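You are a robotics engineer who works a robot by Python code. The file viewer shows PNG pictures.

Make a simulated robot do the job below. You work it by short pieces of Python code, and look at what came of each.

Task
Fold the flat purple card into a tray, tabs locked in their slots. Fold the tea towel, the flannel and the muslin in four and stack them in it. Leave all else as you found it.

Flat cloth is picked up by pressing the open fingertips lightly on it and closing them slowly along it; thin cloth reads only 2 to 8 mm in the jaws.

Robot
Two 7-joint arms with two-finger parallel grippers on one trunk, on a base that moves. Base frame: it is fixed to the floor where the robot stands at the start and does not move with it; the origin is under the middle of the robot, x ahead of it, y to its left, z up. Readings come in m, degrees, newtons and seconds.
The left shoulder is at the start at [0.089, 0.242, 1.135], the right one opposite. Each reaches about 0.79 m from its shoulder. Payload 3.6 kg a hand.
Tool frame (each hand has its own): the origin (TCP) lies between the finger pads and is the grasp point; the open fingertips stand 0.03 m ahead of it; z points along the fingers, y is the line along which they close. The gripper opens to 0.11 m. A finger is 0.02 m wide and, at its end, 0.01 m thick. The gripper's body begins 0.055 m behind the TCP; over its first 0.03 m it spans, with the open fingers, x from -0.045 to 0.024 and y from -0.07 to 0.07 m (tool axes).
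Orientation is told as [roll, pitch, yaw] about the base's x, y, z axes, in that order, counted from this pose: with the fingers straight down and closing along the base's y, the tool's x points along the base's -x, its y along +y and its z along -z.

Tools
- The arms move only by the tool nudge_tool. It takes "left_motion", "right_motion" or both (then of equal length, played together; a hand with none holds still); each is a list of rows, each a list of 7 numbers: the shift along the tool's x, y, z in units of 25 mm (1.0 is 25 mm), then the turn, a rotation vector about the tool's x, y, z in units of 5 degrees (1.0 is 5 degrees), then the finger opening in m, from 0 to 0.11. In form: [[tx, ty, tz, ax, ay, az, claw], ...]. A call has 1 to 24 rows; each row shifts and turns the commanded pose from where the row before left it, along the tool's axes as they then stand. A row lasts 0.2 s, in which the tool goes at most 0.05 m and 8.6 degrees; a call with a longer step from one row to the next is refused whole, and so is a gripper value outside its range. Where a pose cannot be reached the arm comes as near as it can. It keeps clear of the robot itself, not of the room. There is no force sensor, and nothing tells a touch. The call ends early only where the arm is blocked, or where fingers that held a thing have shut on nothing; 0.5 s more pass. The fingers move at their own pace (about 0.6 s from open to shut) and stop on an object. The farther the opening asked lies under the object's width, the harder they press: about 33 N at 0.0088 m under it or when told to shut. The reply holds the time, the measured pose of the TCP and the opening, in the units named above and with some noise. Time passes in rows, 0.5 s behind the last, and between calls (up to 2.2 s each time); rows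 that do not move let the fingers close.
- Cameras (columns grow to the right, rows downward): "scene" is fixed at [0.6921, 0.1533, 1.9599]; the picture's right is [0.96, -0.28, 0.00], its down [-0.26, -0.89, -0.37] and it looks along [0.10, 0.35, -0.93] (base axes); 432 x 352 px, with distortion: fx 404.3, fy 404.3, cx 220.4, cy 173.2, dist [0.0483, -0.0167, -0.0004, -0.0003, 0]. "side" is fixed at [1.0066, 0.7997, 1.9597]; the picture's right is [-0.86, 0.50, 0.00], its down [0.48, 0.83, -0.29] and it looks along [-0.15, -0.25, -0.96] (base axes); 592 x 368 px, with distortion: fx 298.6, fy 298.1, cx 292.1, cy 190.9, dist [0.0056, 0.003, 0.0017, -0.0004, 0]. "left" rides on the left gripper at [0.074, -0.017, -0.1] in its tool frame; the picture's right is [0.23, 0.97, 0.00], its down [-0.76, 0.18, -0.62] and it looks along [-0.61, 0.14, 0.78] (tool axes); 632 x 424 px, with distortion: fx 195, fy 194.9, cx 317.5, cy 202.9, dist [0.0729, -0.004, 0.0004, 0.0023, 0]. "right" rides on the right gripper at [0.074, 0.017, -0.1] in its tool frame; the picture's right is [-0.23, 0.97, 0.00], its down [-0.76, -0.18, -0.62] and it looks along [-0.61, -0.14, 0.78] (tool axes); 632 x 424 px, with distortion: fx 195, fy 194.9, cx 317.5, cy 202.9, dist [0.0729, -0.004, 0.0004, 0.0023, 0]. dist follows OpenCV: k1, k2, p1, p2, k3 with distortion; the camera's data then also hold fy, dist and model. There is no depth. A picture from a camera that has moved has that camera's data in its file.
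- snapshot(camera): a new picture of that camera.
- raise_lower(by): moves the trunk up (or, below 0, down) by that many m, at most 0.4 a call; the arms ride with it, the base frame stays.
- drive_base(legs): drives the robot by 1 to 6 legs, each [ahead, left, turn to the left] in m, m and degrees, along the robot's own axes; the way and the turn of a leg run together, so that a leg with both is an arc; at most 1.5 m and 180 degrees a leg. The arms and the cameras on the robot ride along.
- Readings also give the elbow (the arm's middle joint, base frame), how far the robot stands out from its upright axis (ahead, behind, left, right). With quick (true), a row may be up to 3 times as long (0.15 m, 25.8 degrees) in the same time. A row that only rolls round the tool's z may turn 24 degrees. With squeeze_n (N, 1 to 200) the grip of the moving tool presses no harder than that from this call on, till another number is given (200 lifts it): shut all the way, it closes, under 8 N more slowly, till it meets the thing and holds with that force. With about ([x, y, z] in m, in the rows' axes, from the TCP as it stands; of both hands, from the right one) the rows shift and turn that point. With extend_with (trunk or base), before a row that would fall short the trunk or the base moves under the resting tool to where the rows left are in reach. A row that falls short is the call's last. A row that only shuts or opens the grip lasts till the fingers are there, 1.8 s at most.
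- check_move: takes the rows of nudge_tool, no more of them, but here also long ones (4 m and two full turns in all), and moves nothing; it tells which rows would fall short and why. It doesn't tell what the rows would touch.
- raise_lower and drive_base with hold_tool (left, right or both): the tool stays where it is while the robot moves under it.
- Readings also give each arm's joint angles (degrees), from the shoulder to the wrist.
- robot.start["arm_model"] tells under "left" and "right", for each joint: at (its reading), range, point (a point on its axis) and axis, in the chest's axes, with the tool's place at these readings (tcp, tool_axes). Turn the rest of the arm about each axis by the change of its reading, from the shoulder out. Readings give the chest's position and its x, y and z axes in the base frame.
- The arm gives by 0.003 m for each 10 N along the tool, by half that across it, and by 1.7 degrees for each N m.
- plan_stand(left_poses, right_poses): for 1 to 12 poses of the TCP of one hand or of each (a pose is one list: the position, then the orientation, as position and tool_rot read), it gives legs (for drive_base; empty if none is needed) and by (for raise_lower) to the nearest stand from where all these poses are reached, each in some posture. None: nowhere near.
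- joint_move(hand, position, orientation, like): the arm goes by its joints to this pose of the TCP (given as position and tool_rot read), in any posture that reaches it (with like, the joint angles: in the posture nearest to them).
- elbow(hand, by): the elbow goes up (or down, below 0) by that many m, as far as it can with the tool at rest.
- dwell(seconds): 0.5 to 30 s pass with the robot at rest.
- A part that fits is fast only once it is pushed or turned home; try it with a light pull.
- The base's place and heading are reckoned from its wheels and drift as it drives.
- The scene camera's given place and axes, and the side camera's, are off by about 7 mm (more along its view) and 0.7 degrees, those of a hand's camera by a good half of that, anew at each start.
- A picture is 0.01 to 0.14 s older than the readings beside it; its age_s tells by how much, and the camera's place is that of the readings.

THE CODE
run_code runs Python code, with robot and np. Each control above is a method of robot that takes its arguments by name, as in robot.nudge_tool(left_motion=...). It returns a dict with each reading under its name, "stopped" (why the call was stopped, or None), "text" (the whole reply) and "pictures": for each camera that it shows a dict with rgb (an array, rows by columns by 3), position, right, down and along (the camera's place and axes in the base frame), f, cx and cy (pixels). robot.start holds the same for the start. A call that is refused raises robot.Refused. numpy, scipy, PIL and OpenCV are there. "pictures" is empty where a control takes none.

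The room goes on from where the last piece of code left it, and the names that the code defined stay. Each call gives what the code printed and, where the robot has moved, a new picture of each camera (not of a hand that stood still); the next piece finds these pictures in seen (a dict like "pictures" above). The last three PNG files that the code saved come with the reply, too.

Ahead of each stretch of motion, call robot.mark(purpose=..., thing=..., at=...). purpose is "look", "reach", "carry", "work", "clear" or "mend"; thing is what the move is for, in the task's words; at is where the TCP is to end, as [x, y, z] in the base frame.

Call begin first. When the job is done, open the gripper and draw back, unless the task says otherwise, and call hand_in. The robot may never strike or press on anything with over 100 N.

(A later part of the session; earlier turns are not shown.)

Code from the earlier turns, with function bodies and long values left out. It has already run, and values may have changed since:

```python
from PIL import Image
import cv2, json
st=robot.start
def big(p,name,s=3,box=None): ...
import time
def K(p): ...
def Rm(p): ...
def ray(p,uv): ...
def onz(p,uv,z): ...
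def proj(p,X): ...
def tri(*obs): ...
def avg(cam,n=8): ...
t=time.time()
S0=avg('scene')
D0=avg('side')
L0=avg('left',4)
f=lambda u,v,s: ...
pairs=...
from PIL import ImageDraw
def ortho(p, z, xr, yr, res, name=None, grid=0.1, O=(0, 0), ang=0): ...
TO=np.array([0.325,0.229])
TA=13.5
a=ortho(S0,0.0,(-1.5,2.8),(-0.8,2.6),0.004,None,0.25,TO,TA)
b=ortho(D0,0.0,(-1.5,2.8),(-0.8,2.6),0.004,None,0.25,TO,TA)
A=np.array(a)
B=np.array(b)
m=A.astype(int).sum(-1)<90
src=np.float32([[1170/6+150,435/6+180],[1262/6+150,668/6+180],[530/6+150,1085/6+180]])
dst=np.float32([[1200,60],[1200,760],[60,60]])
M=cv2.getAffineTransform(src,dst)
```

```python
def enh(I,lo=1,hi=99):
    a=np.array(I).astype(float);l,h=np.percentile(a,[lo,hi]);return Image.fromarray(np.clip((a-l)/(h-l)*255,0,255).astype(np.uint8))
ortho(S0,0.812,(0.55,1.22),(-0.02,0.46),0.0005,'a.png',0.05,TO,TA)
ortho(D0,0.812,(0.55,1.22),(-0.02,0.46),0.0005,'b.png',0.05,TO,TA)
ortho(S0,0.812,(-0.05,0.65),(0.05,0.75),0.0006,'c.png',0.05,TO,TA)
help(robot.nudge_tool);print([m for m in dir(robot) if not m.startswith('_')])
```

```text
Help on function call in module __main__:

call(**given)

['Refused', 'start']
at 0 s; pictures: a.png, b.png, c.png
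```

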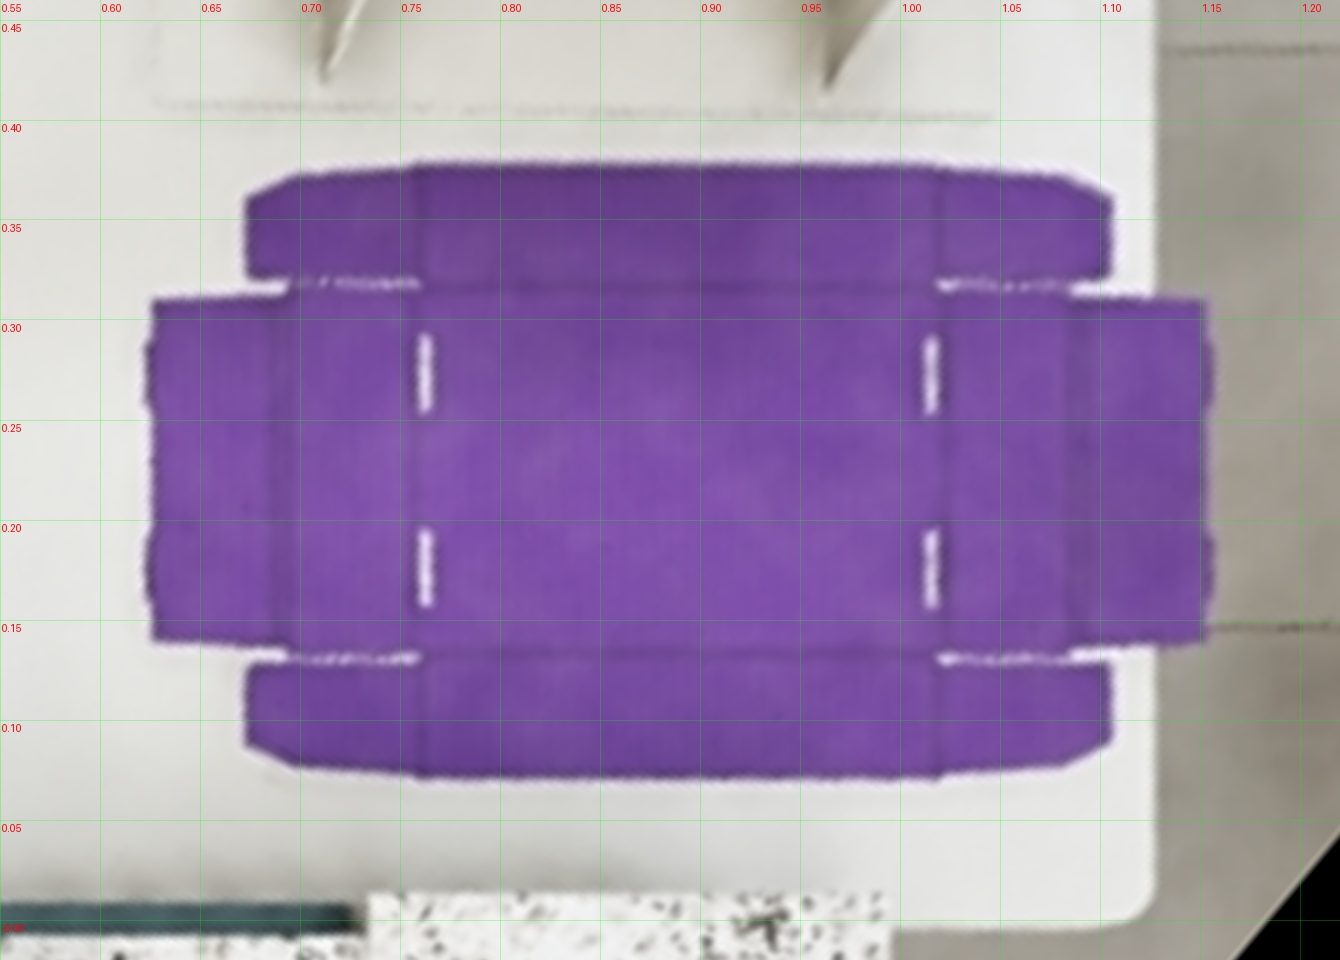

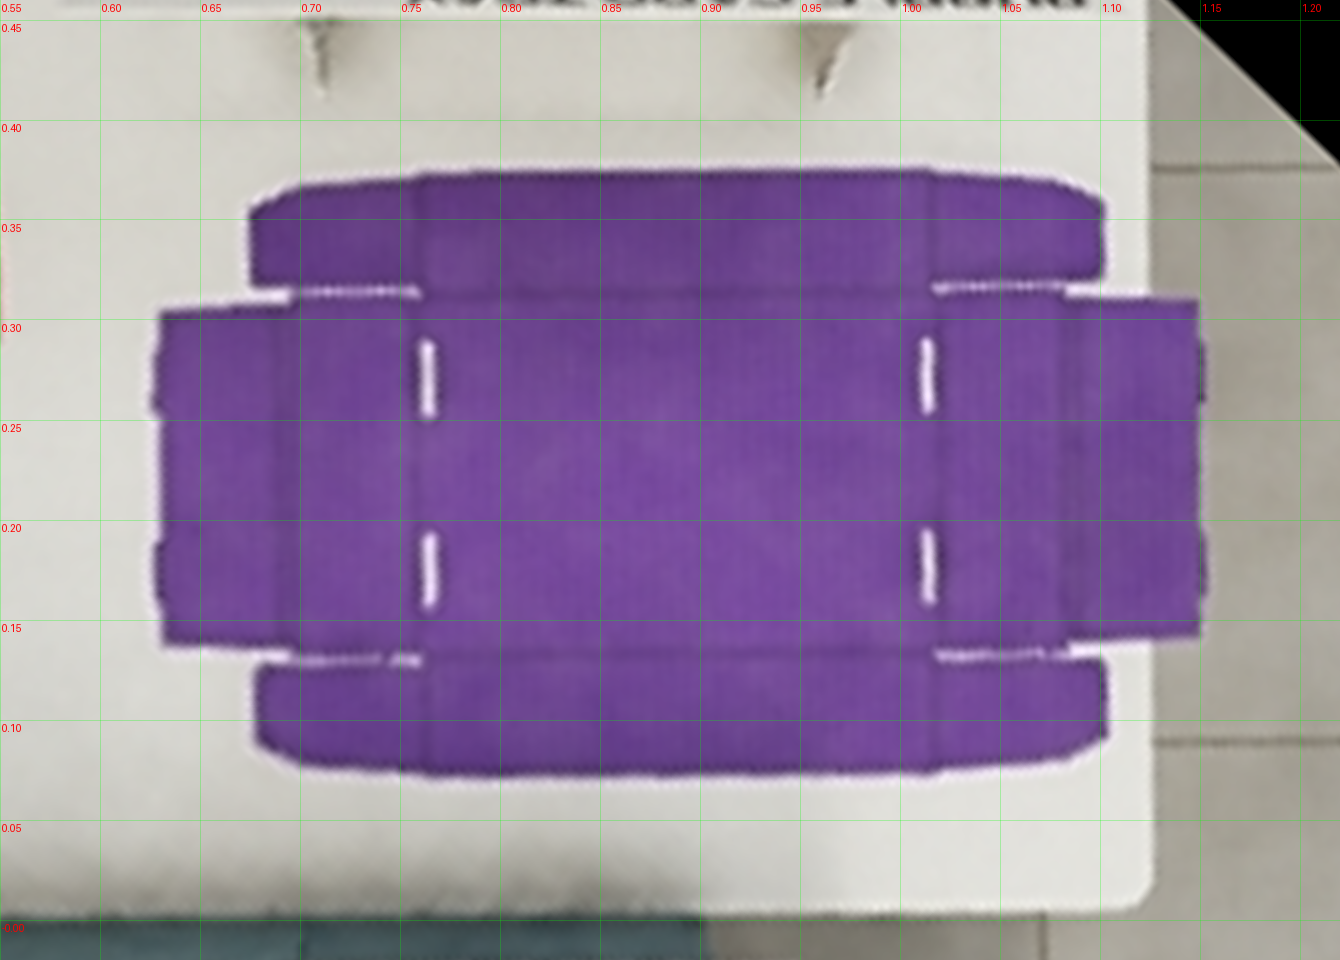

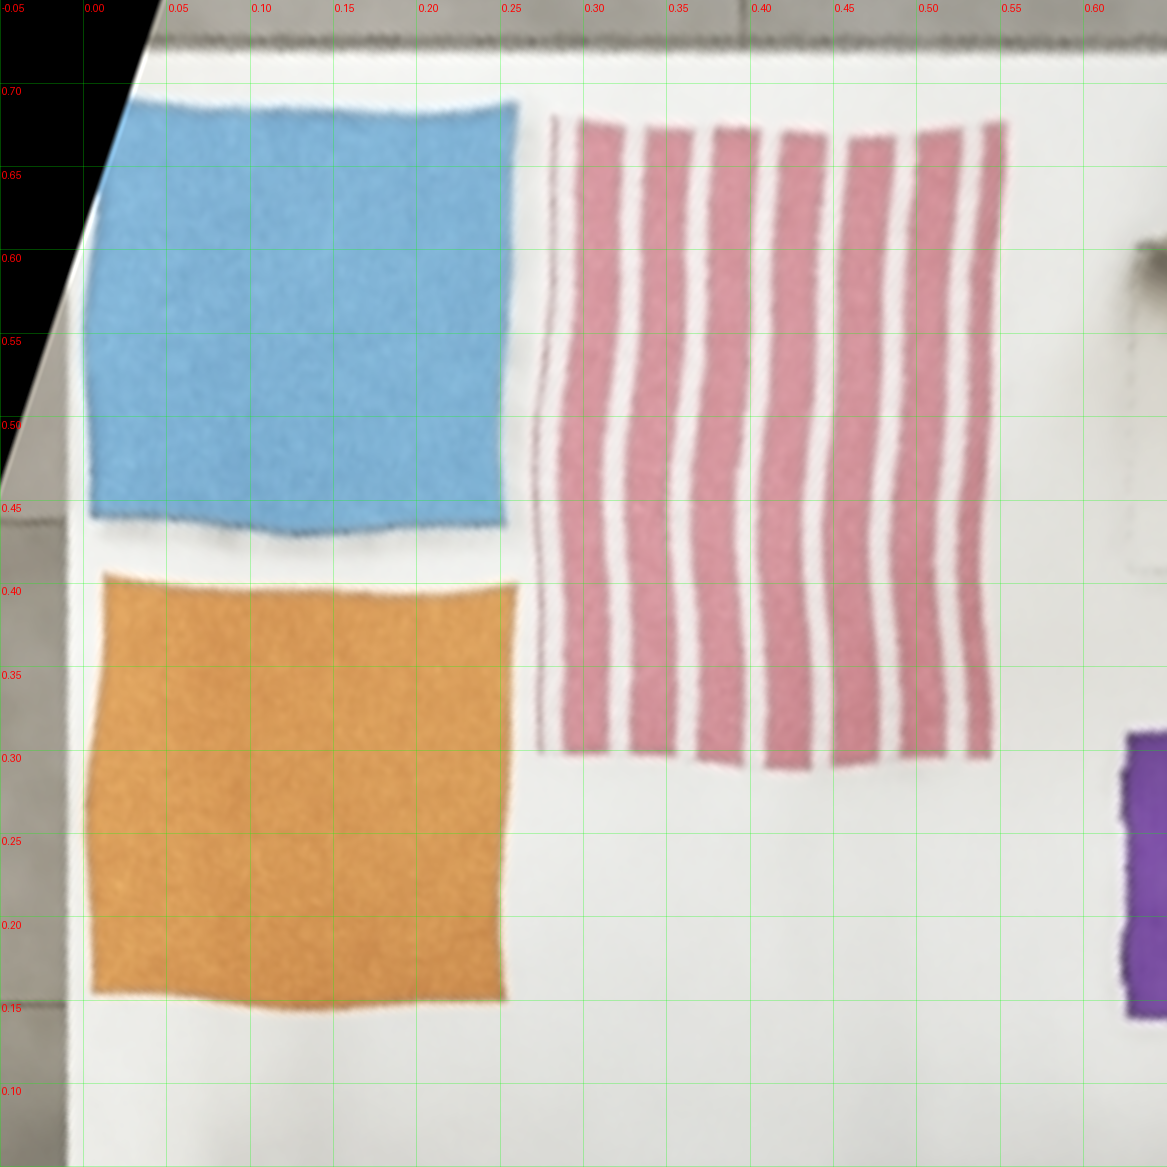

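```python
from scipy.spatial.transform import Rotation as Rot, Slerp
from scipy.optimize import least_squares
RZERO=np.diag([-1.,1,-1])
def rpy2R(r): return Rot.from_euler('xyz',r,degrees=True).as_matrix()@RZERO
def R2rpy(R): return Rot.from_matrix(R@RZERO).as_euler('xyz',degrees=True)
def rv(ax,deg): ax=np.array(ax,float); return Rot.from_rotvec(ax/np.linalg.norm(ax)*np.radians(deg)).as_matrix()
def Rz(d): return rv([0,0,1],d)
def Ry(d): return rv([0,1,0],d)
def Rx(d): return rv([1,0,0],d)
AM=st['arm_model']
def _rod(a,t):
    Kx=np.array([[0,-a[2],a[1]],[a[2],0,-a[0]],[-a[1],a[0],0]]);return np.eye(3)+np.sin(t)*Kx+(1-np.cos(t))*Kx@Kx
AMn={h:dict(at=np.array(m['at']),P=np.array(m['point']),A=np.array(m['axis'])/np.linalg.norm(m['axis'],axis=1)[:,None],tcp=np.array(m['tcp']),T=Rot.from_matrix(np.array(m['tool_axes']).T).as_matrix(),rng=np.array(m['range'])) for h,m in AM.items()}
def fk(h,q,cp,cR):
    m=AMn[h];R=cR.copy();t=np.array(cp,float);pts=[];axs=[]
    for i in range(7):
        pts.append(R@m['P'][i]+t);axs.append(R@m['A'][i])
        Ri=_rod(m['A'][i],np.radians(q[i]-m['at'][i]));t=t+R@(m['P'][i]-Ri@m['P'][i]);R=R@Ri
    return R@m['tcp']+t,R@m['T'],np.array(pts),np.array(axs)
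def chest(r): return np.array(r['chest position']),np.array(r['chest axes']).T
for h in('left','right'):
    p,R,pts,axs=fk(h,st[h+'_joint angles'],*chest(st));print(p,R2rpy(R),st[h+'_position'],st[h+'_tool_rot']);print(pts);print(np.linalg.norm(np.diff(np.vstack([pts,p]),axis=0),axis=1))
    print(fk(h,np.zeros(7),np.zeros(3),np.eye(3)))
def T2B(u,v,z=0): 
    c,s=np.cos(np.radians(TA)),np.sin(np.radians(TA));return np.array([TO[0]+c*u-s*v,TO[1]+s*u+c*v,z])
def B2T(p):
    c,s=np.cos(np.radians(TA)),np.sin(np.radians(TA));d=np.array(p[:2])-TO;return np.array([c*d[0]+s*d[1],-s*d[0]+c*d[1],p[2] if len(p)>2 else 0])
r=robot.plan_stand(left_poses=[list(T2B(1.1,0.1,0.85))+[0,0,193.5-360]],right_poses=[list(T2B(1.1,0.35,0.85))+[0,0,193.5-360]])
print(r['text'])
r=robot.plan_stand(left_poses=[list(T2B(.5,0.65,0.85))+[0,0,-76.5]],right_poses=[list(T2B(.3,0.65,0.85))+[0,0,-76.5]])
print(r['text'])
for k,(a,b) in {'signtopL':((607,181),(863,632)),'tillscreen':((740,793),(675,178))}.items():
    X,e=tri((S0,f(*a,3)),(D0,f(*b,2.5)));print(k,B2T(X),e)
print(B2T(onz(S0,f(1005,2,3),1.078)),B2T(onz(S0,f(556,229,3),0.812)),B2T([1.2397,0.4505,0.89]))
```

```text
[0.2775 0.3834 1.033 ] [-0.1975 -0.287  -0.3109] [0.2776, 0.3836, 1.0326] [-0.2, -0.2, -0.3]
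[[0.0894 0.1738 1.135 ]
 [0.0894 0.2418 1.135 ]
 [0.0632 0.3031 1.2007]
 [0.0296 0.4556 1.3562]
 [0.1199 0.4458 1.3232]
 [0.2765 0.3841 1.2231]
 [0.2768 0.3839 1.1681]]
[0.068  0.0936 0.2204 0.0967 0.1958 0.055  0.1351]
(array([ 0.0199,  0.2416, -0.7899]), array([[-1.    , -0.0001,  0.0004],
       [-0.0001,  1.    ,  0.0001],
       [-0.0004,  0.0001, -1.    ]]), array([[ 0.0194,  0.1735,  0.0002],
       [ 0.0194,  0.2415,  0.0002],
       [ 0.0195,  0.2415, -0.0934],
       [ 0.0487,  0.2416, -0.3118],
       [ 0.0196,  0.2416, -0.404 ],
       [ 0.0198,  0.2417, -0.5998],
       [ 0.0198,  0.2417, -0.6548]]), array([[ 0.    , -1.    , -0.0002],
       [ 1.    ,  0.    ,  0.0004],
       [-0.0004, -0.0003,  1.    ],
       [ 0.0001, -1.    , -0.0002],
       [-0.0004, -0.0002,  1.    ],
       [-0.0002, -0.866 ,  0.5   ],
       [-0.0005, -0.0001,  1.    ]]))
[0.3434 0.065  0.928 ] [ 0.04    0.3379 -0.2017] [0.3438, 0.0653, 0.9278] [0.1, 0.4, -0.2]
[[ 0.0895 -0.1736  1.135 ]
 [ 0.0894 -0.2416  1.135 ]
 [ 0.1828 -0.243   1.1407]
 [ 0.4014 -0.2169  1.1511]
 [ 0.402  -0.1208  1.1411]
 [ 0.3444  0.0649  1.118 ]
 [ 0.3441  0.065   1.0631]]
[0.068  0.0936 0.2204 0.0966 0.1958 0.055  0.135 ]
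(array([ 0.0201, -0.2419, -0.7898]), array([[-1.    ,  0.    ,  0.0006],
       [ 0.    ,  1.    ,  0.0003],
       [-0.0006,  0.0003, -1.    ]]), array([[ 0.0195, -0.1739,  0.0002],
       [ 0.0194, -0.2419,  0.0002],
       [ 0.0195, -0.242 , -0.0934],
       [ 0.0489, -0.2419, -0.3118],
       [ 0.0198, -0.2419, -0.4039],
       [ 0.0199, -0.2419, -0.5998],
       [ 0.0199, -0.2419, -0.6548]]), array([[ 0.    , -1.    , -0.0002],
       [-1.    ,  0.    , -0.0005],
       [ 0.0005,  0.0003, -1.    ],
       [-0.    , -1.    , -0.0003],
       [ 0.0006,  0.0003, -1.    ],
       [ 0.0003, -0.8658, -0.5004],
       [ 0.0006,  0.0003, -1.    ]]))
legs: None
by: None
legs: [[0.075, 1.125, 0.0], [0.0, 0.0, -30.0]]
by: -0.1
signtopL [0.6291 0.446  1.0778] [np.float64(0.002105733679641557), np.float64(0.0021057336796416353)]
tillscreen [ 0.4361 -0.0791  1.2211] [np.float64(0.0020590289650429085), np.float64(0.0020590289650428612)]
[1.0446 0.4391 1.078 ] [0.6337 0.6018 0.812 ] [0.9411 0.0018 0.89  ]
at 0 s; pictures: scene, side
```

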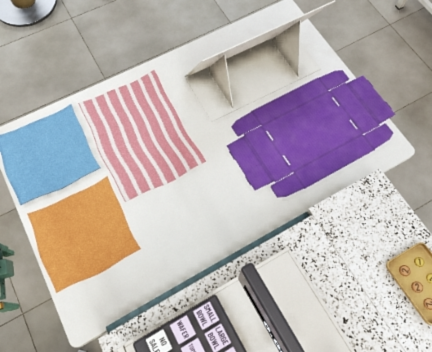

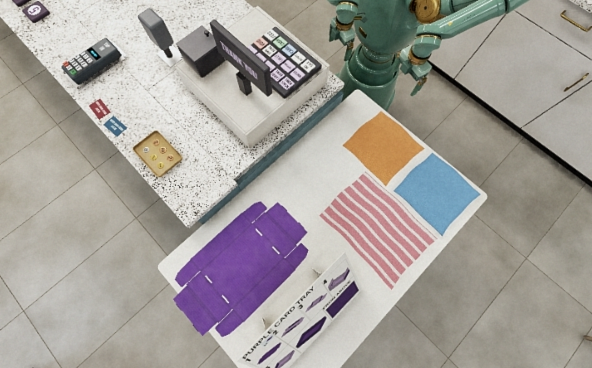

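```python
def leg(a,b):
    th=np.radians(b[2]-a[2]);d=Rz(-a[2])[:2,:2]@(np.array(b[:2])-np.array(a[:2]))
    if abs(th)>1e-6:
        V=np.array([[np.sin(th),-(1-np.cos(th))],[1-np.cos(th),np.sin(th)]])/th;d=np.linalg.solve(V,d)
    return [float(d[0]),float(d[1]),float(b[2]-a[2])]
def basepose(r):
    x,y,h=r['robot x, y, heading'];t=B2T([x,y]);return [t[0],t[1],h-TA]
w=[basepose(st),[-0.44,0.60,-13.4],[0.0,1.16,-90],[0.85,1.18,-90]]
legs=[leg(a,b) for a,b in zip(w,w[1:])];print(legs)
robot.mark(purpose='reach',thing='purple card',at=list(map(float,T2B(1.1,0.22,0.95))))
r=robot.drive_base(legs=legs);print(r['text']);print(basepose(r))
```

```text
[[-0.24007304014699746, 0.7089260781847533, 0.0], [-0.17987151080782512, 0.7467623865315299, -76.6], [-0.01999999999999983, 0.85, 0.0]]
time_s: 16.7
left_position: [1.3365, 1.3587, 1.0325]
left_tool_rot: [-0.2, -0.2, -78.9]
left_gripper_width: 0.1101
left_joint angles: [32.9, 139.1, -25.8, 142.1, 143.6, -69.2, 40.2]
left_elbow: [1.358, 1.6161, 1.356]
right_position: [1.0379, 1.2309, 0.9281]
right_tool_rot: [0.1, 0.4, -78.8]
right_gripper_width: 0.1101
right_joint angles: [104.7, 0.8, -96.0, 108.2, 122.7, -100.0, 138.1]
right_elbow: [0.772, 1.119, 1.151]
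trunk travel left (down, up): [-0.252, 0.511]
robot x, y, heading: [0.9029, 1.5574, -78.5]
stands out: [0.46, 0.31, 0.53, 0.3]
chest position: [0.9198, 1.486, 1.1389]
chest axes: [[0.1939, -0.9615, -0.1946], [0.9803, 0.1977, -0.0001], [0.0386, -0.1907, 0.9809]]
cut short: leg 2
[np.float64(0.8720413983440021), np.float64(1.1567881264839455), -92.0]
at 17 s; pictures: scene, right, left, side
```

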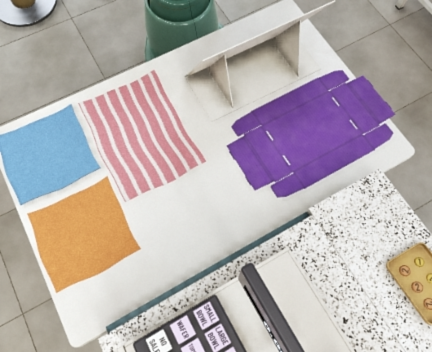

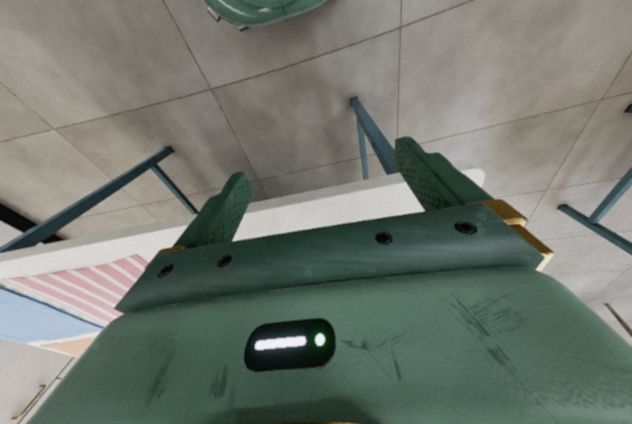

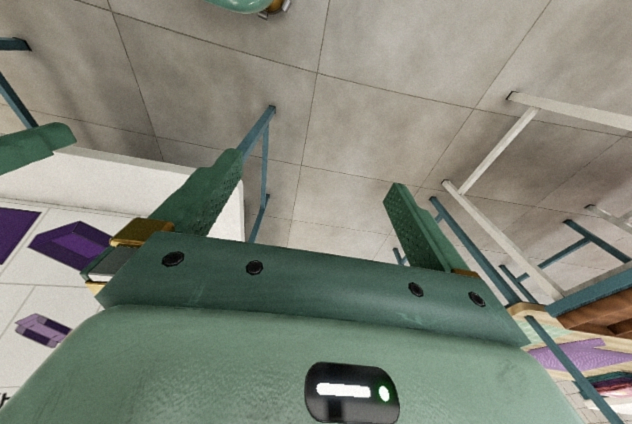

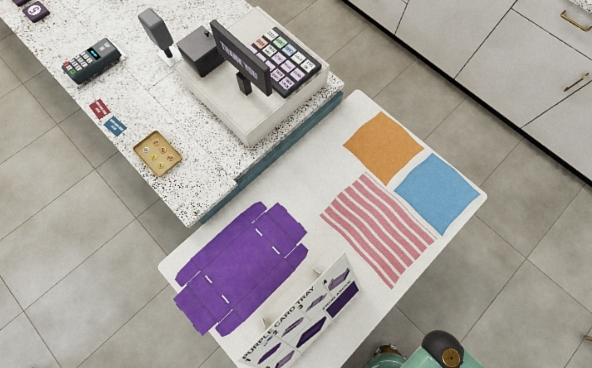

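```python
print(r['stopped'],[k for k in r.keys()], r.get('cut short'))
L1=avg('left',3);R1=avg('right',3)
ortho(L1,0.0,(0,3.5),(-1.2,2),0.003,'a.png',0.25,TO,TA)
ortho(R1,0.0,(-0.5,3),(-1.2,2),0.003,'b.png',0.25,TO,TA)
big(L1,'c.png',2)
```

```text
None ['stopped', 'text', 'time_s', 'left_position', 'left_tool_rot', 'left_gripper_width', 'left_joint angles', 'left_elbow', 'right_position', 'right_tool_rot', 'right_gripper_width', 'right_joint angles', 'right_elbow', 'trunk travel left (down, up)', 'robot x, y, heading', 'stands out', 'chest position', 'chest axes', 'cut short', 'pictures'] leg 2
at 17 s; pictures: a.png, b.png, c.png
```

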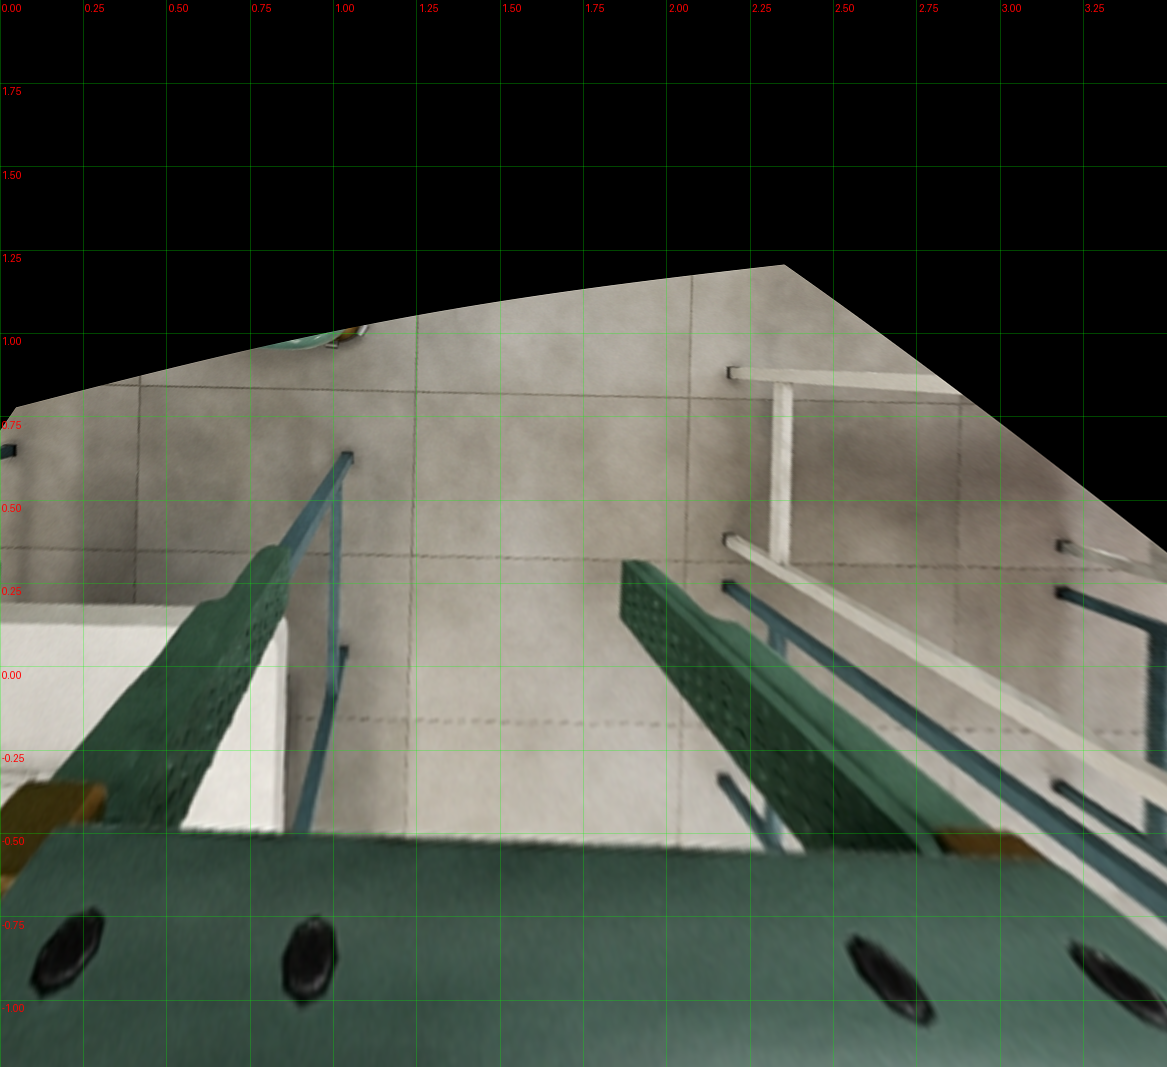

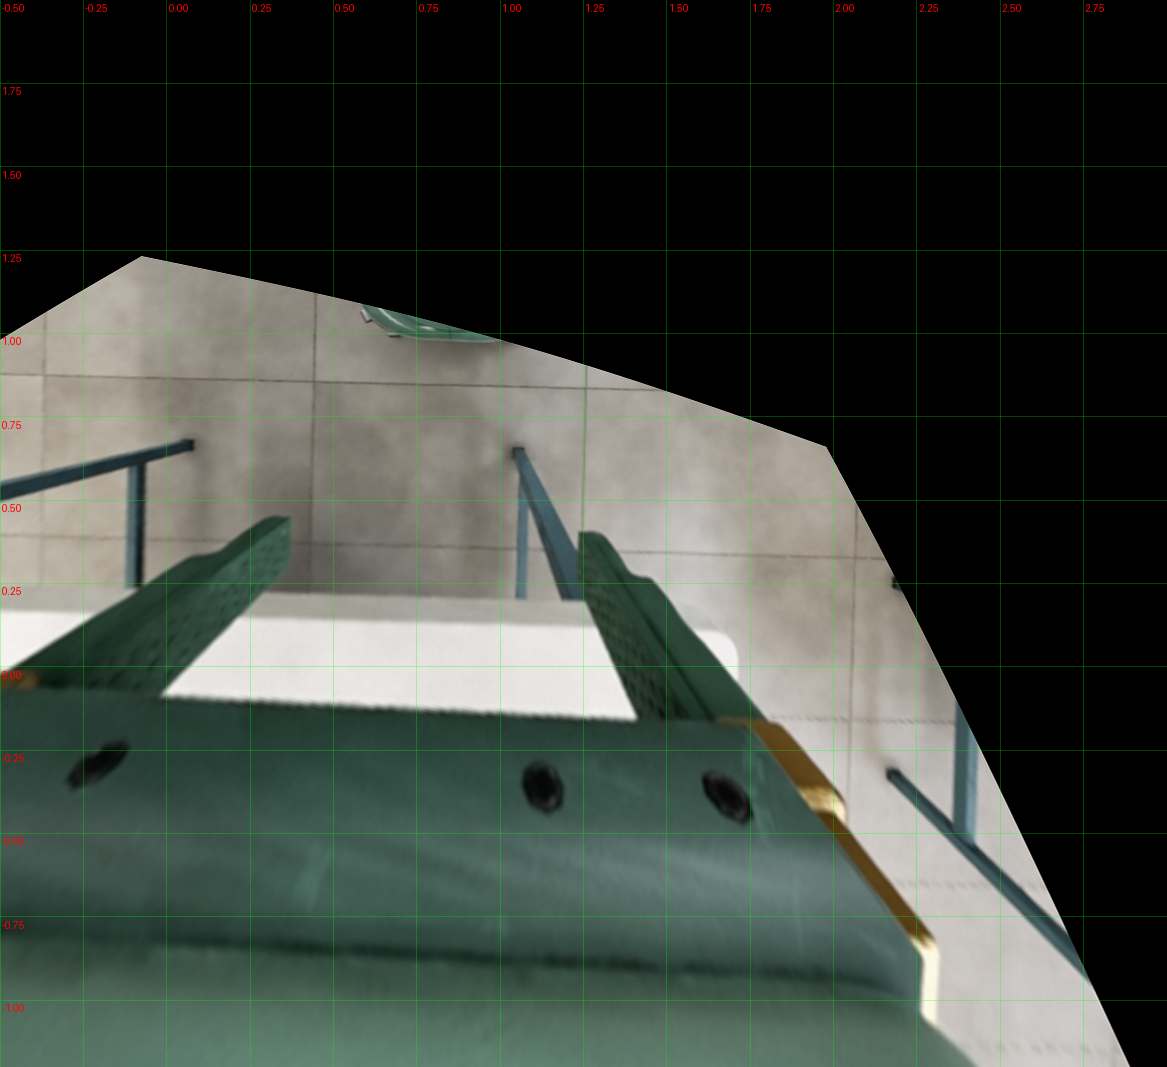

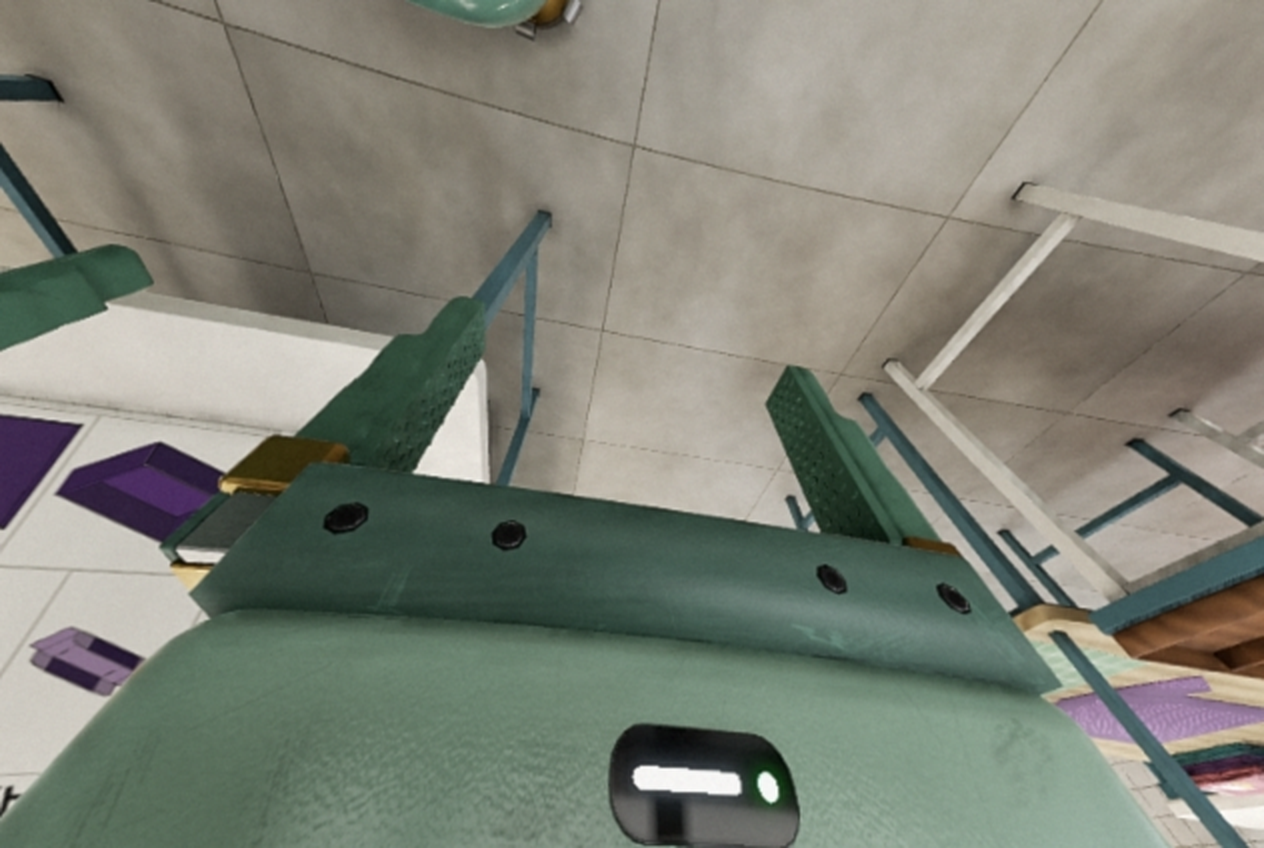

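```python
def ik(h,p,R,q0,cp,cR,iters=60,center=0.05):
    m=AMn[h];q=np.array(q0,float);lo,hi=m['rng'][:,0]+3,m['rng'][:,1]-3;mid=(lo+hi)/2;hw=(hi-lo)/2
    for it in range(iters):
        pp,RR,pts,axs=fk(h,q,cp,cR)
        e=np.r_[p-pp,0.2*Rot.from_matrix(R@RR.T).as_rotvec()]
        J=np.vstack([np.cross(axs,pp-pts).T,0.2*axs.T])
        Ji=J.T@np.linalg.inv(J@J.T+1e-4*np.eye(6))
        g=-((q-mid)/hw)**5*center*(it<iters-8)
        dq=Ji@e+(np.eye(7)-Ji@J)@g
        dq*=min(1,0.2/np.abs(dq).max()) if np.abs(dq).max()>0 else 1
        q=np.clip(q+np.degrees(dq),lo,hi)
    pp,RR,pts,axs=fk(h,q,cp,cR)
    return q,np.linalg.norm(p-pp),np.degrees(Rot.from_matrix(R@RR.T).magnitude()),pts
def ori(yaw=0,fwd=0,side=0):
    # yaw about own axis first, then lean: fwd>0 fingers point ahead, side>0 fingers point left
    return Rx(side)@Ry(-fwd)@Rz(yaw)@RZERO
def interp(a,b,ds=0.03,da=8):
    n=int(max(1,np.ceil(np.linalg.norm(b[0]-a[0])/ds),np.ceil(np.degrees(Rot.from_matrix(a[1].T@b[1]).magnitude())/da)))
    w=Rot.from_matrix(a[1].T@b[1]).as_rotvec()
    return [(a[0]+(b[0]-a[0])*i/n,a[1]@Rot.from_rotvec(w*i/n).as_matrix()) for i in range(1,n+1)]
def simseq(h,seq,q,cp,cR,verbose=True):
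    cur=fk(h,q,cp,cR)[:2]
    for nm,p,R in seq:
        worst=0
        for pp,RR in interp(cur,(np.array(p,float),R)):
            q,e,ea,pts=ik(h,pp,RR,q,cp,cR,15);worst=max(worst,e+ea*0.003)
        cur=(np.array(p,float),R)
        if verbose:print('%-10s'%nm,np.round(q).astype(int),'err %.3f'%worst,'elb',pts[3].round(2),'wr',pts[5].round(2))
    return q
cR0=chest(st)[1]
for d in(0.46,):
    cp=np.array([-d+0.072,0.0,1.139-0.812])
    simseq('left',[('pre',(-0.07,0.22,0.05),ori(0,30,-70)),('ear',(-0.05,0.126,0),ori(0,30,-90)),('up',(-0.05,0.091,0.035),ori(0,30,0)),('over',(-0.05,0.068,0.027),ori(0,30,35)),('back',(-0.05,0.091,0.035),ori(0,30,0)),('hold',(0.17,0.01,0.03),ori(0,15,-20))],st['left_joint angles'],cp,cR0)
    for y in(90,-90):
        print()
        simseq('right',[('press',(0.18,0,0.03),ori(0,10,0)),('drag',(0.08,0,0.03),ori(0,10,0)),('pre',(-0.07,-0.22,0.05),ori(0,30,70)),('ear',(-0.05,-0.126,0),ori(0,30,90)),('up',(-0.05,-0.091,0.035),ori(0,30,0)),('over',(-0.05,-0.068,0.027),ori(0,30,-35)),('ears',(0,0,0.05),ori(0,30,0)),('flap',(-0.08,-0.1,0),ori(y,0,60)),('vert',(-0.05,0,0.12),ori(y,0,0)),('pinch',(0,0,0.04),ori(y,0,0))],st['right_joint angles'],cp,cR0)
```

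```text
pre        [ 15  81 -46 124 161 -18 -52] err 0.117 elb [-0.34  0.55  0.25] wr [-0.16  0.38  0.1 ]
ear        [  1  39 -26 109 145 -34 -11] err 0.000 elb [-0.39  0.43  0.07] wr [-0.15  0.29 -0.  ]
up         [ 160  -20 -144  139  161   37   28] err 0.245 elb [-0.2   0.12  0.56] wr [-0.17  0.07  0.27]
over       [ 167  -20 -144  120  138  -17   96] err 0.284 elb [-0.23  0.12  0.58] wr [-0.1   0.01  0.34]
back       [ 117   14 -133  132   69  -82  156] err 0.254 elb [-0.07  0.3   0.39] wr [-0.15  0.09  0.2 ]
hold       [ 90  14 -95  67  98 -64  75] err 0.000 elb [-0.07  0.29  0.26] wr [0.12 0.07 0.2 ]

press      [ 88  -4 -86  43  97 -92  76] err 0.000 elb [-0.07 -0.19  0.25] wr [0.15 0.   0.22]
drag       [  86   10  -89   82   97 -100  104] err 0.000 elb [-0.07 -0.26  0.24] wr [0.05 0.   0.22]
pre        [  85   82 -122  126   43   22   79] err 0.000 elb [-0.31 -0.55  0.29] wr [-0.17 -0.37  0.11]
ear        [  58   58 -106  109   50   44   64] err 0.000 elb [-0.24 -0.49  0.19] wr [-0.15 -0.29  0.  ]
up         [ 160  -20 -144  139  161   37   28] err 0.244 elb [-0.2  -0.12  0.56] wr [-0.17 -0.07  0.27]
over       [ 167  -20 -144  120  137  -18   97] err 0.284 elb [-0.23 -0.12  0.58] wr [-0.1  -0.01  0.34]
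ears       [ 116    2 -125  113   82  -77  144] err 0.158 elb [-0.06 -0.23  0.39] wr [-0.1  -0.    0.21]
flap       [  96   51 -132  116    1   16   45] err 0.000 elb [-0.16 -0.47  0.29] wr [-0.08 -0.26  0.09]
vert       [ 154  -19 -144  108  -22   37  128] err 0.099 elb [-0.18 -0.12  0.54] wr [-0.06  0.01  0.31]
pinch      [ 129  -10 -144   94  -60   44  147] err 0.023 elb [-0.09 -0.17  0.45] wr [ 0.   -0.    0.23]

press      [ 88  -4 -86  43  97 -92  76] err 0.000 elb [-0.07 -0.19  0.25] wr [0.15 0.   0.22]
drag       [  86   10  -89   82   97 -100  104] err 0.000 elb [-0.07 -0.26  0.24] wr [0.05 0.   0.22]
pre        [  85   82 -122  126   43   22   79] err 0.000 elb [-0.31 -0.55  0.29] wr [-0.17 -0.37  0.11]
ear        [  58   58 -106  109   50   44   64] err 0.000 elb [-0.24 -0.49  0.19] wr [-0.15 -0.29  0.  ]
up         [ 160  -20 -144  139  161   37   28] err 0.244 elb [-0.2  -0.12  0.56] wr [-0.17 -0.07  0.27]
over       [ 167  -20 -144  120  137  -18   97] err 0.284 elb [-0.23 -0.12  0.58] wr [-0.1  -0.01  0.34]
ears       [ 116    2 -125  113   82  -77  144] err 0.158 elb [-0.06 -0.23  0.39] wr [-0.1  -0.    0.21]
flap       [ 57  58 -83 116 122 -34 119] err 0.000 elb [-0.23 -0.49  0.19] wr [-0.08 -0.26  0.1 ]
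vert       [ 147   -9 -139  108  154  -43  169] err 0.078 elb [-0.14 -0.17  0.52] wr [-0.05  0.    0.31]
pinch      [ 130  -11 -144   94  144  -43  169] err 0.002 elb [-0.09 -0.17  0.45] wr [-0.    0.    0.23]
at 17 s; pictures: none, as the robot has not moved
```

```python
Z0={h:fk(h,np.zeros(7),np.zeros(3),np.eye(3)) for h in('left','right')}
def _ang(a,u,v):
    u=u-a*(a@u);v=v-a*(a@v);return np.arctan2(a@np.cross(u,v),u@v)
def _three(a1,a2,a3,R):
    # R = R(a1,t1)R(a2,t2)R(a3,t3), a3 parallel a1 at zero
    c=a1@R@a3;k=(a1@a2)*(a2@a3);A=a1@a3-k;B=a1@np.cross(a2,a3);rr=np.hypot(A,B);x=(c-k)/rr
    if abs(x)>1:return []
    out=[]
    for s in(1,-1):
        t2=np.arctan2(B,A)+s*np.arccos(x);R2=_rod(a2,t2)
        t1=_ang(a1,R2@a3,R@a3);M=(_rod(a1,t1)@R2).T@R;e=np.cross(a3,a2);t3=_ang(a3,e,M@e)
        out.append(np.degrees([t1,(t2+np.pi)%(2*np.pi)-np.pi,t3]))
    return out
def aik(h,p,R,cp,cR,psis=np.arange(-30,181,10)):
    tcp0,T0,P,A=Z0[h];p=cR.T@(p-cp);R=cR.T@R;S=P[1];W=p-R[:,2]*0.19;D=np.linalg.norm(W-S)
    e0=P[3]-S;f0=P[5]-P[3];x=(D*D-e0@e0-f0@f0)/2/np.linalg.norm(e0)/np.linalg.norm(f0)
    if abs(x)>1:return []
    t4=np.arccos(x)-_ang(A[3],e0,f0);R4=_rod(A[3],t4);w0=e0+R4@f0
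    n=(W-S)/D;dn=np.array([0,0,-1.])+n*n[2];dn/=np.linalg.norm(dn);sg=1 if h=='left' else -1;ot=np.cross(n,dn)*sg
    n0=w0/np.linalg.norm(w0);b0=e0-n0*(n0@e0);b0/=np.linalg.norm(b0);F0=np.array([n0,b0,np.cross(n0,b0)]).T
    out=[];rng=AMn[h]['rng']
    for ps in psis:
        b=dn*np.cos(np.radians(ps))+ot*np.sin(np.radians(ps));Rs=np.array([n,b,np.cross(n,b)]).T@F0.T
        # shoulder: a1,a2,a3 mutually orthogonal
        c=A[0]@Rs@A[2];B=A[0]@np.cross(A[1],A[2]);t=np.arcsin(np.clip(c/B,-1,1))
        for t2 in(t,np.pi-t):
            R2=_rod(A[1],t2);t1=_ang(A[0],R2@A[2],Rs@A[2]);M=(_rod(A[0],t1)@R2).T@Rs;t3=_ang(A[2],A[1],M@A[1])
            for wq in _three(A[4],A[5],A[6],(Rs@R4).T@R@T0.T):
                q=np.r_[np.degrees([t1,t2,t3,t4]),wq];mg=np.minimum(q-rng[:,0],rng[:,1]-q).min()
                out.append((ps,q,mg,cR@(S+Rs@e0)+cp))
    return out
def show(h,nm,p,R,cp,cR,psis=(0,20,40,60,80,100,120)):
    o=aik(h,np.array(p,float),R,cp,cR,psis);print(nm)
    for s in(-1,1):
        print('    ',' | '.join('%d:%s'%(ps,' '.join('%d'%x for x in q[[3,4,5,6]])) for ps,q,mg,e in o if mg>0 and q[5]*s>0))
for h in('left','right'):
    o=aik(h,np.array(st[h+'_position']),rpy2R(st[h+'_tool_rot']),*chest(st),np.arange(0,180,2));b=min(o,key=lambda t:np.abs(t[1]-st[h+'_joint angles']).sum());print(b)
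cp=np.array([-0.46+0.072,0.0,1.139-0.812])
for nm,p,R in [('ear',(-0.05,0.126,0),ori(0,30,-90)),('45',(-0.05,0.116,0.025),ori(0,30,-45)),('up',(-0.05,0.091,0.035),ori(0,30,0)),('over',(-0.05,0.068,0.027),ori(0,30,35)),('hold',(0.17,0.01,0.03),ori(0,15,-20))]:show('left',nm,p,R,cp,cR0)
for nm,p,R in [('flap',(-0.08,-0.1,0),ori(90,0,60)),('pinch',(0,0,0.04),ori(90,0,0)),('flap-',(-0.08,-0.1,0),ori(-90,0,60)),('pinch-',(0,0,0.04),ori(-90,0,0))]:show('right',nm,p,R,cp,cR0)
```

```text
(np.int64(124), array([ 32.2912, 139.7328, -25.7424, 142.0184, 143.7689, -68.3788,
        39.3969]), np.float64(1.9815922849304854), array([0.0311, 0.4531, 1.3589]))
(np.int64(104), array([ 103.8243,    0.9123,  -95.3751,  108.1886,  122.4839, -101.0583,
        138.5486]), np.float64(23.912299032130285), array([ 0.4016, -0.2174,  1.1468]))
ear
     0:108 114 -82 26 | 20:108 119 -61 17 | 40:108 131 -43 3 | 60:108 158 -29 -23 | 80:108 -153 -27 -65 | 100:108 -114 -39 -90 | 120:108 -90 -57 -95
     0:108 -112 82 159 | 20:108 -93 61 163 | 40:108 -71 43 160 | 60:108 -36 29 141 | 80:108 12 27 100 | 100:108 44 39 69 | 120:108 58 57 53
45
     0:134 67 -100 54 | 20:134 64 -85 63 | 40:134 58 -70 74 | 60:134 49 -56 88 | 80:134 35 -45 109 | 100:134 14 -39 138
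     40:134 -159 70 -144 | 60:134 -160 56 -121 | 120:134 152 41 -29
up
     0:132 30 -136 69 | 20:132 51 -146 96 | 40:132 66 -147 117 | 60:132 72 -137 129 | 80:132 74 -123 138 | 100:132 73 -107 144 | 120:132 70 -90 151
     0:132 107 136 146 | 20:132 113 146 158 | 60:132 147 137 -154 | 120:132 -162 90 -82
over
     0:111 -2 -142 64 | 120:111 111 -129 156
     0:111 65 142 132 | 100:111 157 162 -153 | 120:111 -162 129 -117
hold
     0:67 46 -111 58 | 20:67 60 -106 66 | 40:67 71 -97 72 | 60:67 81 -85 75 | 80:67 91 -73 76 | 100:67 101 -59 74 | 120:67 115 -45 69
     0:67 154 111 166 | 60:67 -148 85 -154 | 80:67 -129 73 -144 | 100:67 -110 59 -137 | 120:67 -88 45 -134
flap
     0:115 111 -131 -23 | 20:115 107 -106 -31 | 40:115 107 -83 -37 | 60:115 109 -62 -44 | 80:115 116 -41 -54 | 100:115 136 -23 -76 | 120:115 -159 -16 -136
     0:115 -163 131 60 | 20:115 -139 106 80 | 40:115 -120 83 94 | 60:115 -103 62 102 | 80:115 -85 41 104 | 100:115 -55 23 91 | 120:115 12 16 34
pinch
     60:94 108 -137 35 | 80:94 108 -115 28 | 100:94 111 -94 22 | 120:94 117 -75 14
     80:94 -147 115 131 | 100:94 -125 94 145 | 120:94 -104 75 152
flap-
     0:115 111 -131 156 | 20:115 107 -106 148 | 40:115 107 -83 142 | 60:115 109 -62 135 | 80:115 116 -41 125 | 100:115 136 -23 103 | 120:115 -159 -16 43
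     0:115 -163 131 -119 | 20:115 -139 106 -99 | 40:115 -120 83 -85 | 60:115 -103 62 -77 | 80:115 -85 41 -75 | 100:115 -55 23 -88 | 120:115 12 16 -145
pinch-
     60:94 108 -137 -144 | 80:94 108 -115 -151 | 100:94 111 -94 -157 | 120:94 117 -75 -165
     80:94 -147 115 -48 | 100:94 -125 94 -34 | 120:94 -104 75 -27
at 17 s; pictures: none, as the robot has not moved
```

```python
cp=np.array([-0.44+0.05,0.0,1.139-0.812+0.12]);cR1=Ry(7)
for nm,p,R in [('ear',(-0.05,0.126,0),ori(0,30,-90)),('45',(-0.05,0.116,0.025),ori(0,30,-45)),('up',(-0.05,0.091,0.035),ori(0,30,0)),('over',(-0.05,0.068,0.027),ori(0,30,35)),('hold',(0.17,0.01,0.03),ori(0,15,-20))]:show('left',nm,p,R,cp,cR1)
for nm,p,R in [('flap',(-0.08,-0.1,0),ori(90,0,60)),('pinch',(0,0,0.04),ori(90,0,0)),('press',(0.2,0,0.03),ori(0,25,0))]:show('right',nm,p,R,cp,cR1)
```

```text
ear
     0:78 123 -85 2 | 20:78 134 -69 -7 | 40:78 151 -56 -21 | 80:78 -154 -48 -59 | 100:78 -125 -55 -74 | 120:78 -100 -67 -80
     0:78 -105 85 132 | 20:78 -83 69 133 | 40:78 -58 56 128 | 60:78 -29 48 114 | 80:78 0 48 95 | 100:78 25 55 76 | 120:78 43 67 62
45
     0:113 62 -74 27 | 20:113 59 -60 37 | 40:113 53 -46 51 | 60:113 39 -34 72 | 80:113 14 -27 108 | 100:113 -13 -29 150
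     0:113 -159 74 165 | 40:113 -151 46 -152 | 60:113 -158 34 -124 | 100:113 151 29 -44 | 120:113 132 39 -16
up
     0:116 12 -99 58 | 20:116 23 -105 77 | 40:116 33 -107 96 | 60:116 41 -106 113 | 80:116 47 -100 128 | 100:116 51 -92 141 | 120:116 52 -83 154
     20:116 136 105 -168 | 40:116 144 107 -152 | 60:116 154 106 -133
over
     0:94 -9 -119 68 | 20:94 16 -137 91 | 40:94 46 -151 116 | 60:94 70 -155 137 | 80:94 82 -146 146 | 100:94 88 -131 148 | 120:94 92 -113 148
     0:94 88 119 167 | 20:94 93 137 167 | 40:94 100 151 171 | 80:94 143 146 -152 | 120:94 -162 113 -106
hold
     0:47 35 -81 41 | 20:47 49 -78 48 | 40:47 62 -72 53 | 60:47 74 -64 57 | 80:47 87 -55 59 | 100:47 101 -46 58 | 120:47 119 -36 53
     40:47 -157 72 -166 | 60:47 -140 64 -157 | 80:47 -122 55 -150 | 100:47 -102 46 -145 | 120:47 -79 36 -145
flap
     0:93 97 -113 -56 | 20:93 101 -94 -58 | 40:93 106 -75 -63 | 60:93 114 -57 -69 | 80:93 128 -40 -81 | 100:93 156 -27 -106 | 120:93 -154 -25 -145
     0:93 -156 113 49 | 20:93 -135 94 64 | 40:93 -115 75 74 | 60:93 -96 57 79 | 80:93 -72 40 77 | 100:93 -37 27 59 | 120:93 12 25 21
pinch
     0:81 47 -135 -8 | 20:81 64 -133 3 | 40:81 75 -124 10 | 60:81 84 -111 13 | 80:81 91 -95 14 | 100:81 98 -79 12 | 120:81 106 -63 9
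     0:81 125 135 69 | 20:81 145 133 84 | 80:81 -146 95 136 | 100:81 -126 79 147 | 120:81 -107 63 154
press
     0:25 2 -66 48 | 20:25 19 -67 54 | 40:25 35 -66 59 | 60:25 51 -64 63 | 80:25 67 -60 66 | 100:25 83 -55 67 | 120:25 100 -50 67
     0:25 146 66 -167 | 20:25 162 67 -162 | 60:25 -163 64 -151 | 80:25 -144 60 -146 | 100:25 -125 55 -141 | 120:25 -105 50 -139
at 17 s; pictures: none, as the robot has not moved
```

```python
w=[basepose(r),[1.12,1.16,-92],[1.575,0.70,-181],[1.555,0.19,-181]]
legs=[leg(a,b) for a,b in zip(w,w[1:])];print(legs)
robot.mark(purpose='reach',thing='purple card',at=list(map(float,T2B(1.2,0.15,1.03))))
r=robot.drive_base(legs=legs);print(r['text']);print(basepose(r))
if not r['stopped']:
    r=robot.raise_lower(by=0.10);print(r['text'])
```

```text
[[-0.01186354733034062, 0.24769545920630398, 0.0], [-0.01485090001996132, 0.7167949994697252, -89.0], [0.011096226620113189, 0.5102713726585053, 0.0]]
time_s: 26.9
left_position: [1.6424, 0.3468, 1.0322]
left_tool_rot: [-0.2, -0.2, -166.7]
left_gripper_width: 0.1101
left_joint angles: [32.9, 139.1, -25.8, 142.1, 143.6, -69.2, 40.2]
left_elbow: [1.901, 0.3351, 1.3561]
right_position: [1.5029, 0.64, 0.9279]
right_tool_rot: [0.1, 0.4, -166.5]
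right_gripper_width: 0.1101
right_joint angles: [104.7, 0.8, -96.0, 108.2, 122.7, -100.0, 138.1]
right_elbow: [1.38, 0.9009, 1.151]
trunk travel left (down, up): [-0.252, 0.511]
robot x, y, heading: [1.8238, 0.7856, -166.4]
stands out: [0.46, 0.32, 0.53, 0.3]
chest position: [1.7534, 0.7683, 1.1388]
chest axes: [[-0.953, -0.2321, -0.1947], [0.2367, -0.9716, -0.0001], [-0.1891, -0.0462, 0.9809]]
cut short: leg 2
[np.float64(1.5873237262142348), np.float64(0.1913331863461158), -179.9]
time_s: 28.7
left_position: [1.6419, 0.3466, 1.1315]
left_tool_rot: [-0.4, 0.1, -166.7]
left_gripper_width: 0.1101
left_joint angles: [18.8, 137.7, -19.4, 136.8, 144.1, -67.8, 40.4]
left_elbow: [1.8968, 0.331, 1.4611]
right_position: [1.5031, 0.6396, 1.0269]
right_tool_rot: [0.1, 0.2, -166.4]
right_gripper_width: 0.1101
right_joint angles: [115.4, -2.4, -110.8, 102.8, 127.6, -77.3, 120.1]
right_elbow: [1.4299, 0.897, 1.329]
trunk travel left (down, up): [-0.352, 0.411]
robot x, y, heading: [1.8238, 0.7856, -166.4]
stands out: [0.42, 0.32, 0.53, 0.3]
chest position: [1.7842, 0.7758, 1.2382]
chest axes: [[-0.9661, -0.2353, -0.106], [0.2367, -0.9716, -0.0002], [-0.1029, -0.0253, 0.9944]]
at 29 s; pictures: scene, right, left, side
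```

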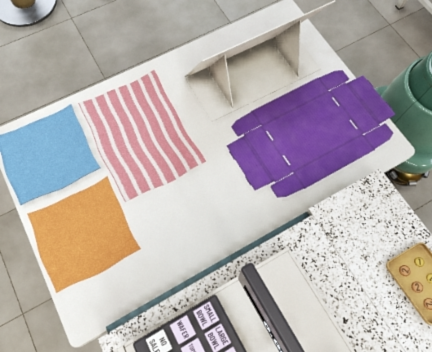

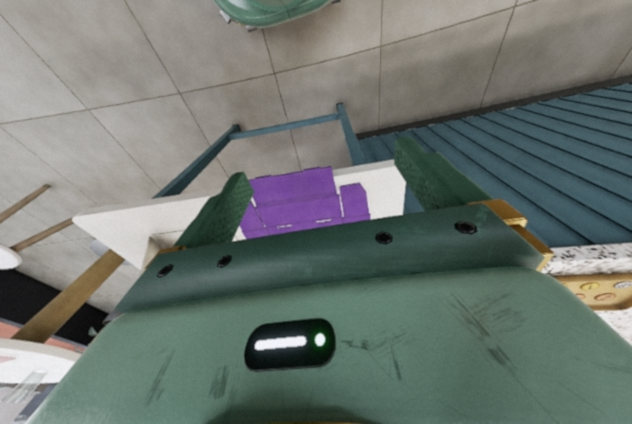

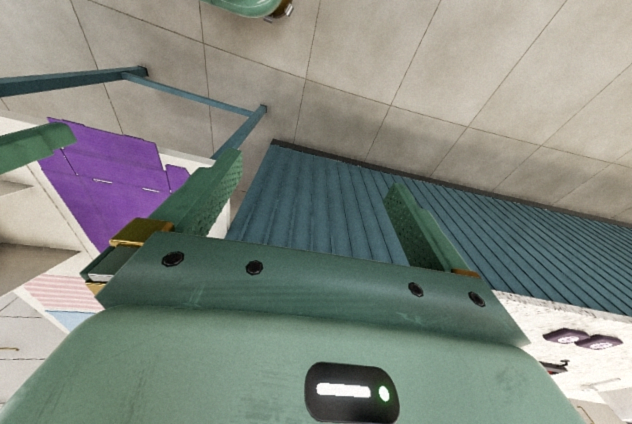

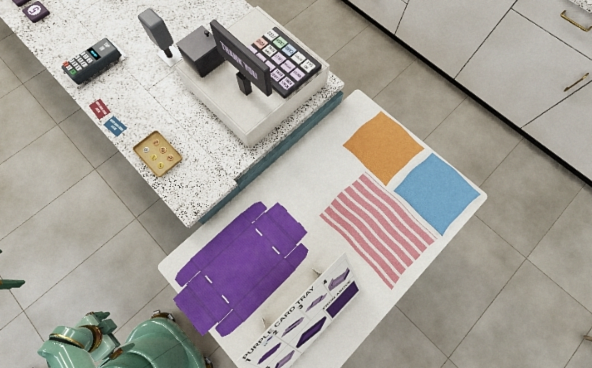

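```python
L2=avg('left',6);R2=avg('right',6);ST=r
WO=T2B(1.127,0.225)[:2];WA=TA+180
ortho(L2,0.812,(-0.1,0.5),(-0.3,0.3),0.0006,'a.png',0.05,WO,WA)
ortho(R2,0.812,(-0.1,0.5),(-0.3,0.3),0.0006,'b.png',0.05,WO,WA)
a=Image.fromarray(L2['rgb']).crop((0,90,250,290)).resize((1000,800),Image.LANCZOS)
b=Image.fromarray(R2['rgb']).crop((200,120,450,270)).resize((1000,600),Image.LANCZOS)
c=Image.new('RGB',(1000,1400));c.paste(a,(0,0));c.paste(b,(0,800));c.save('c.png')
```

```text
at 29 s; pictures: a.png, b.png, c.png
```

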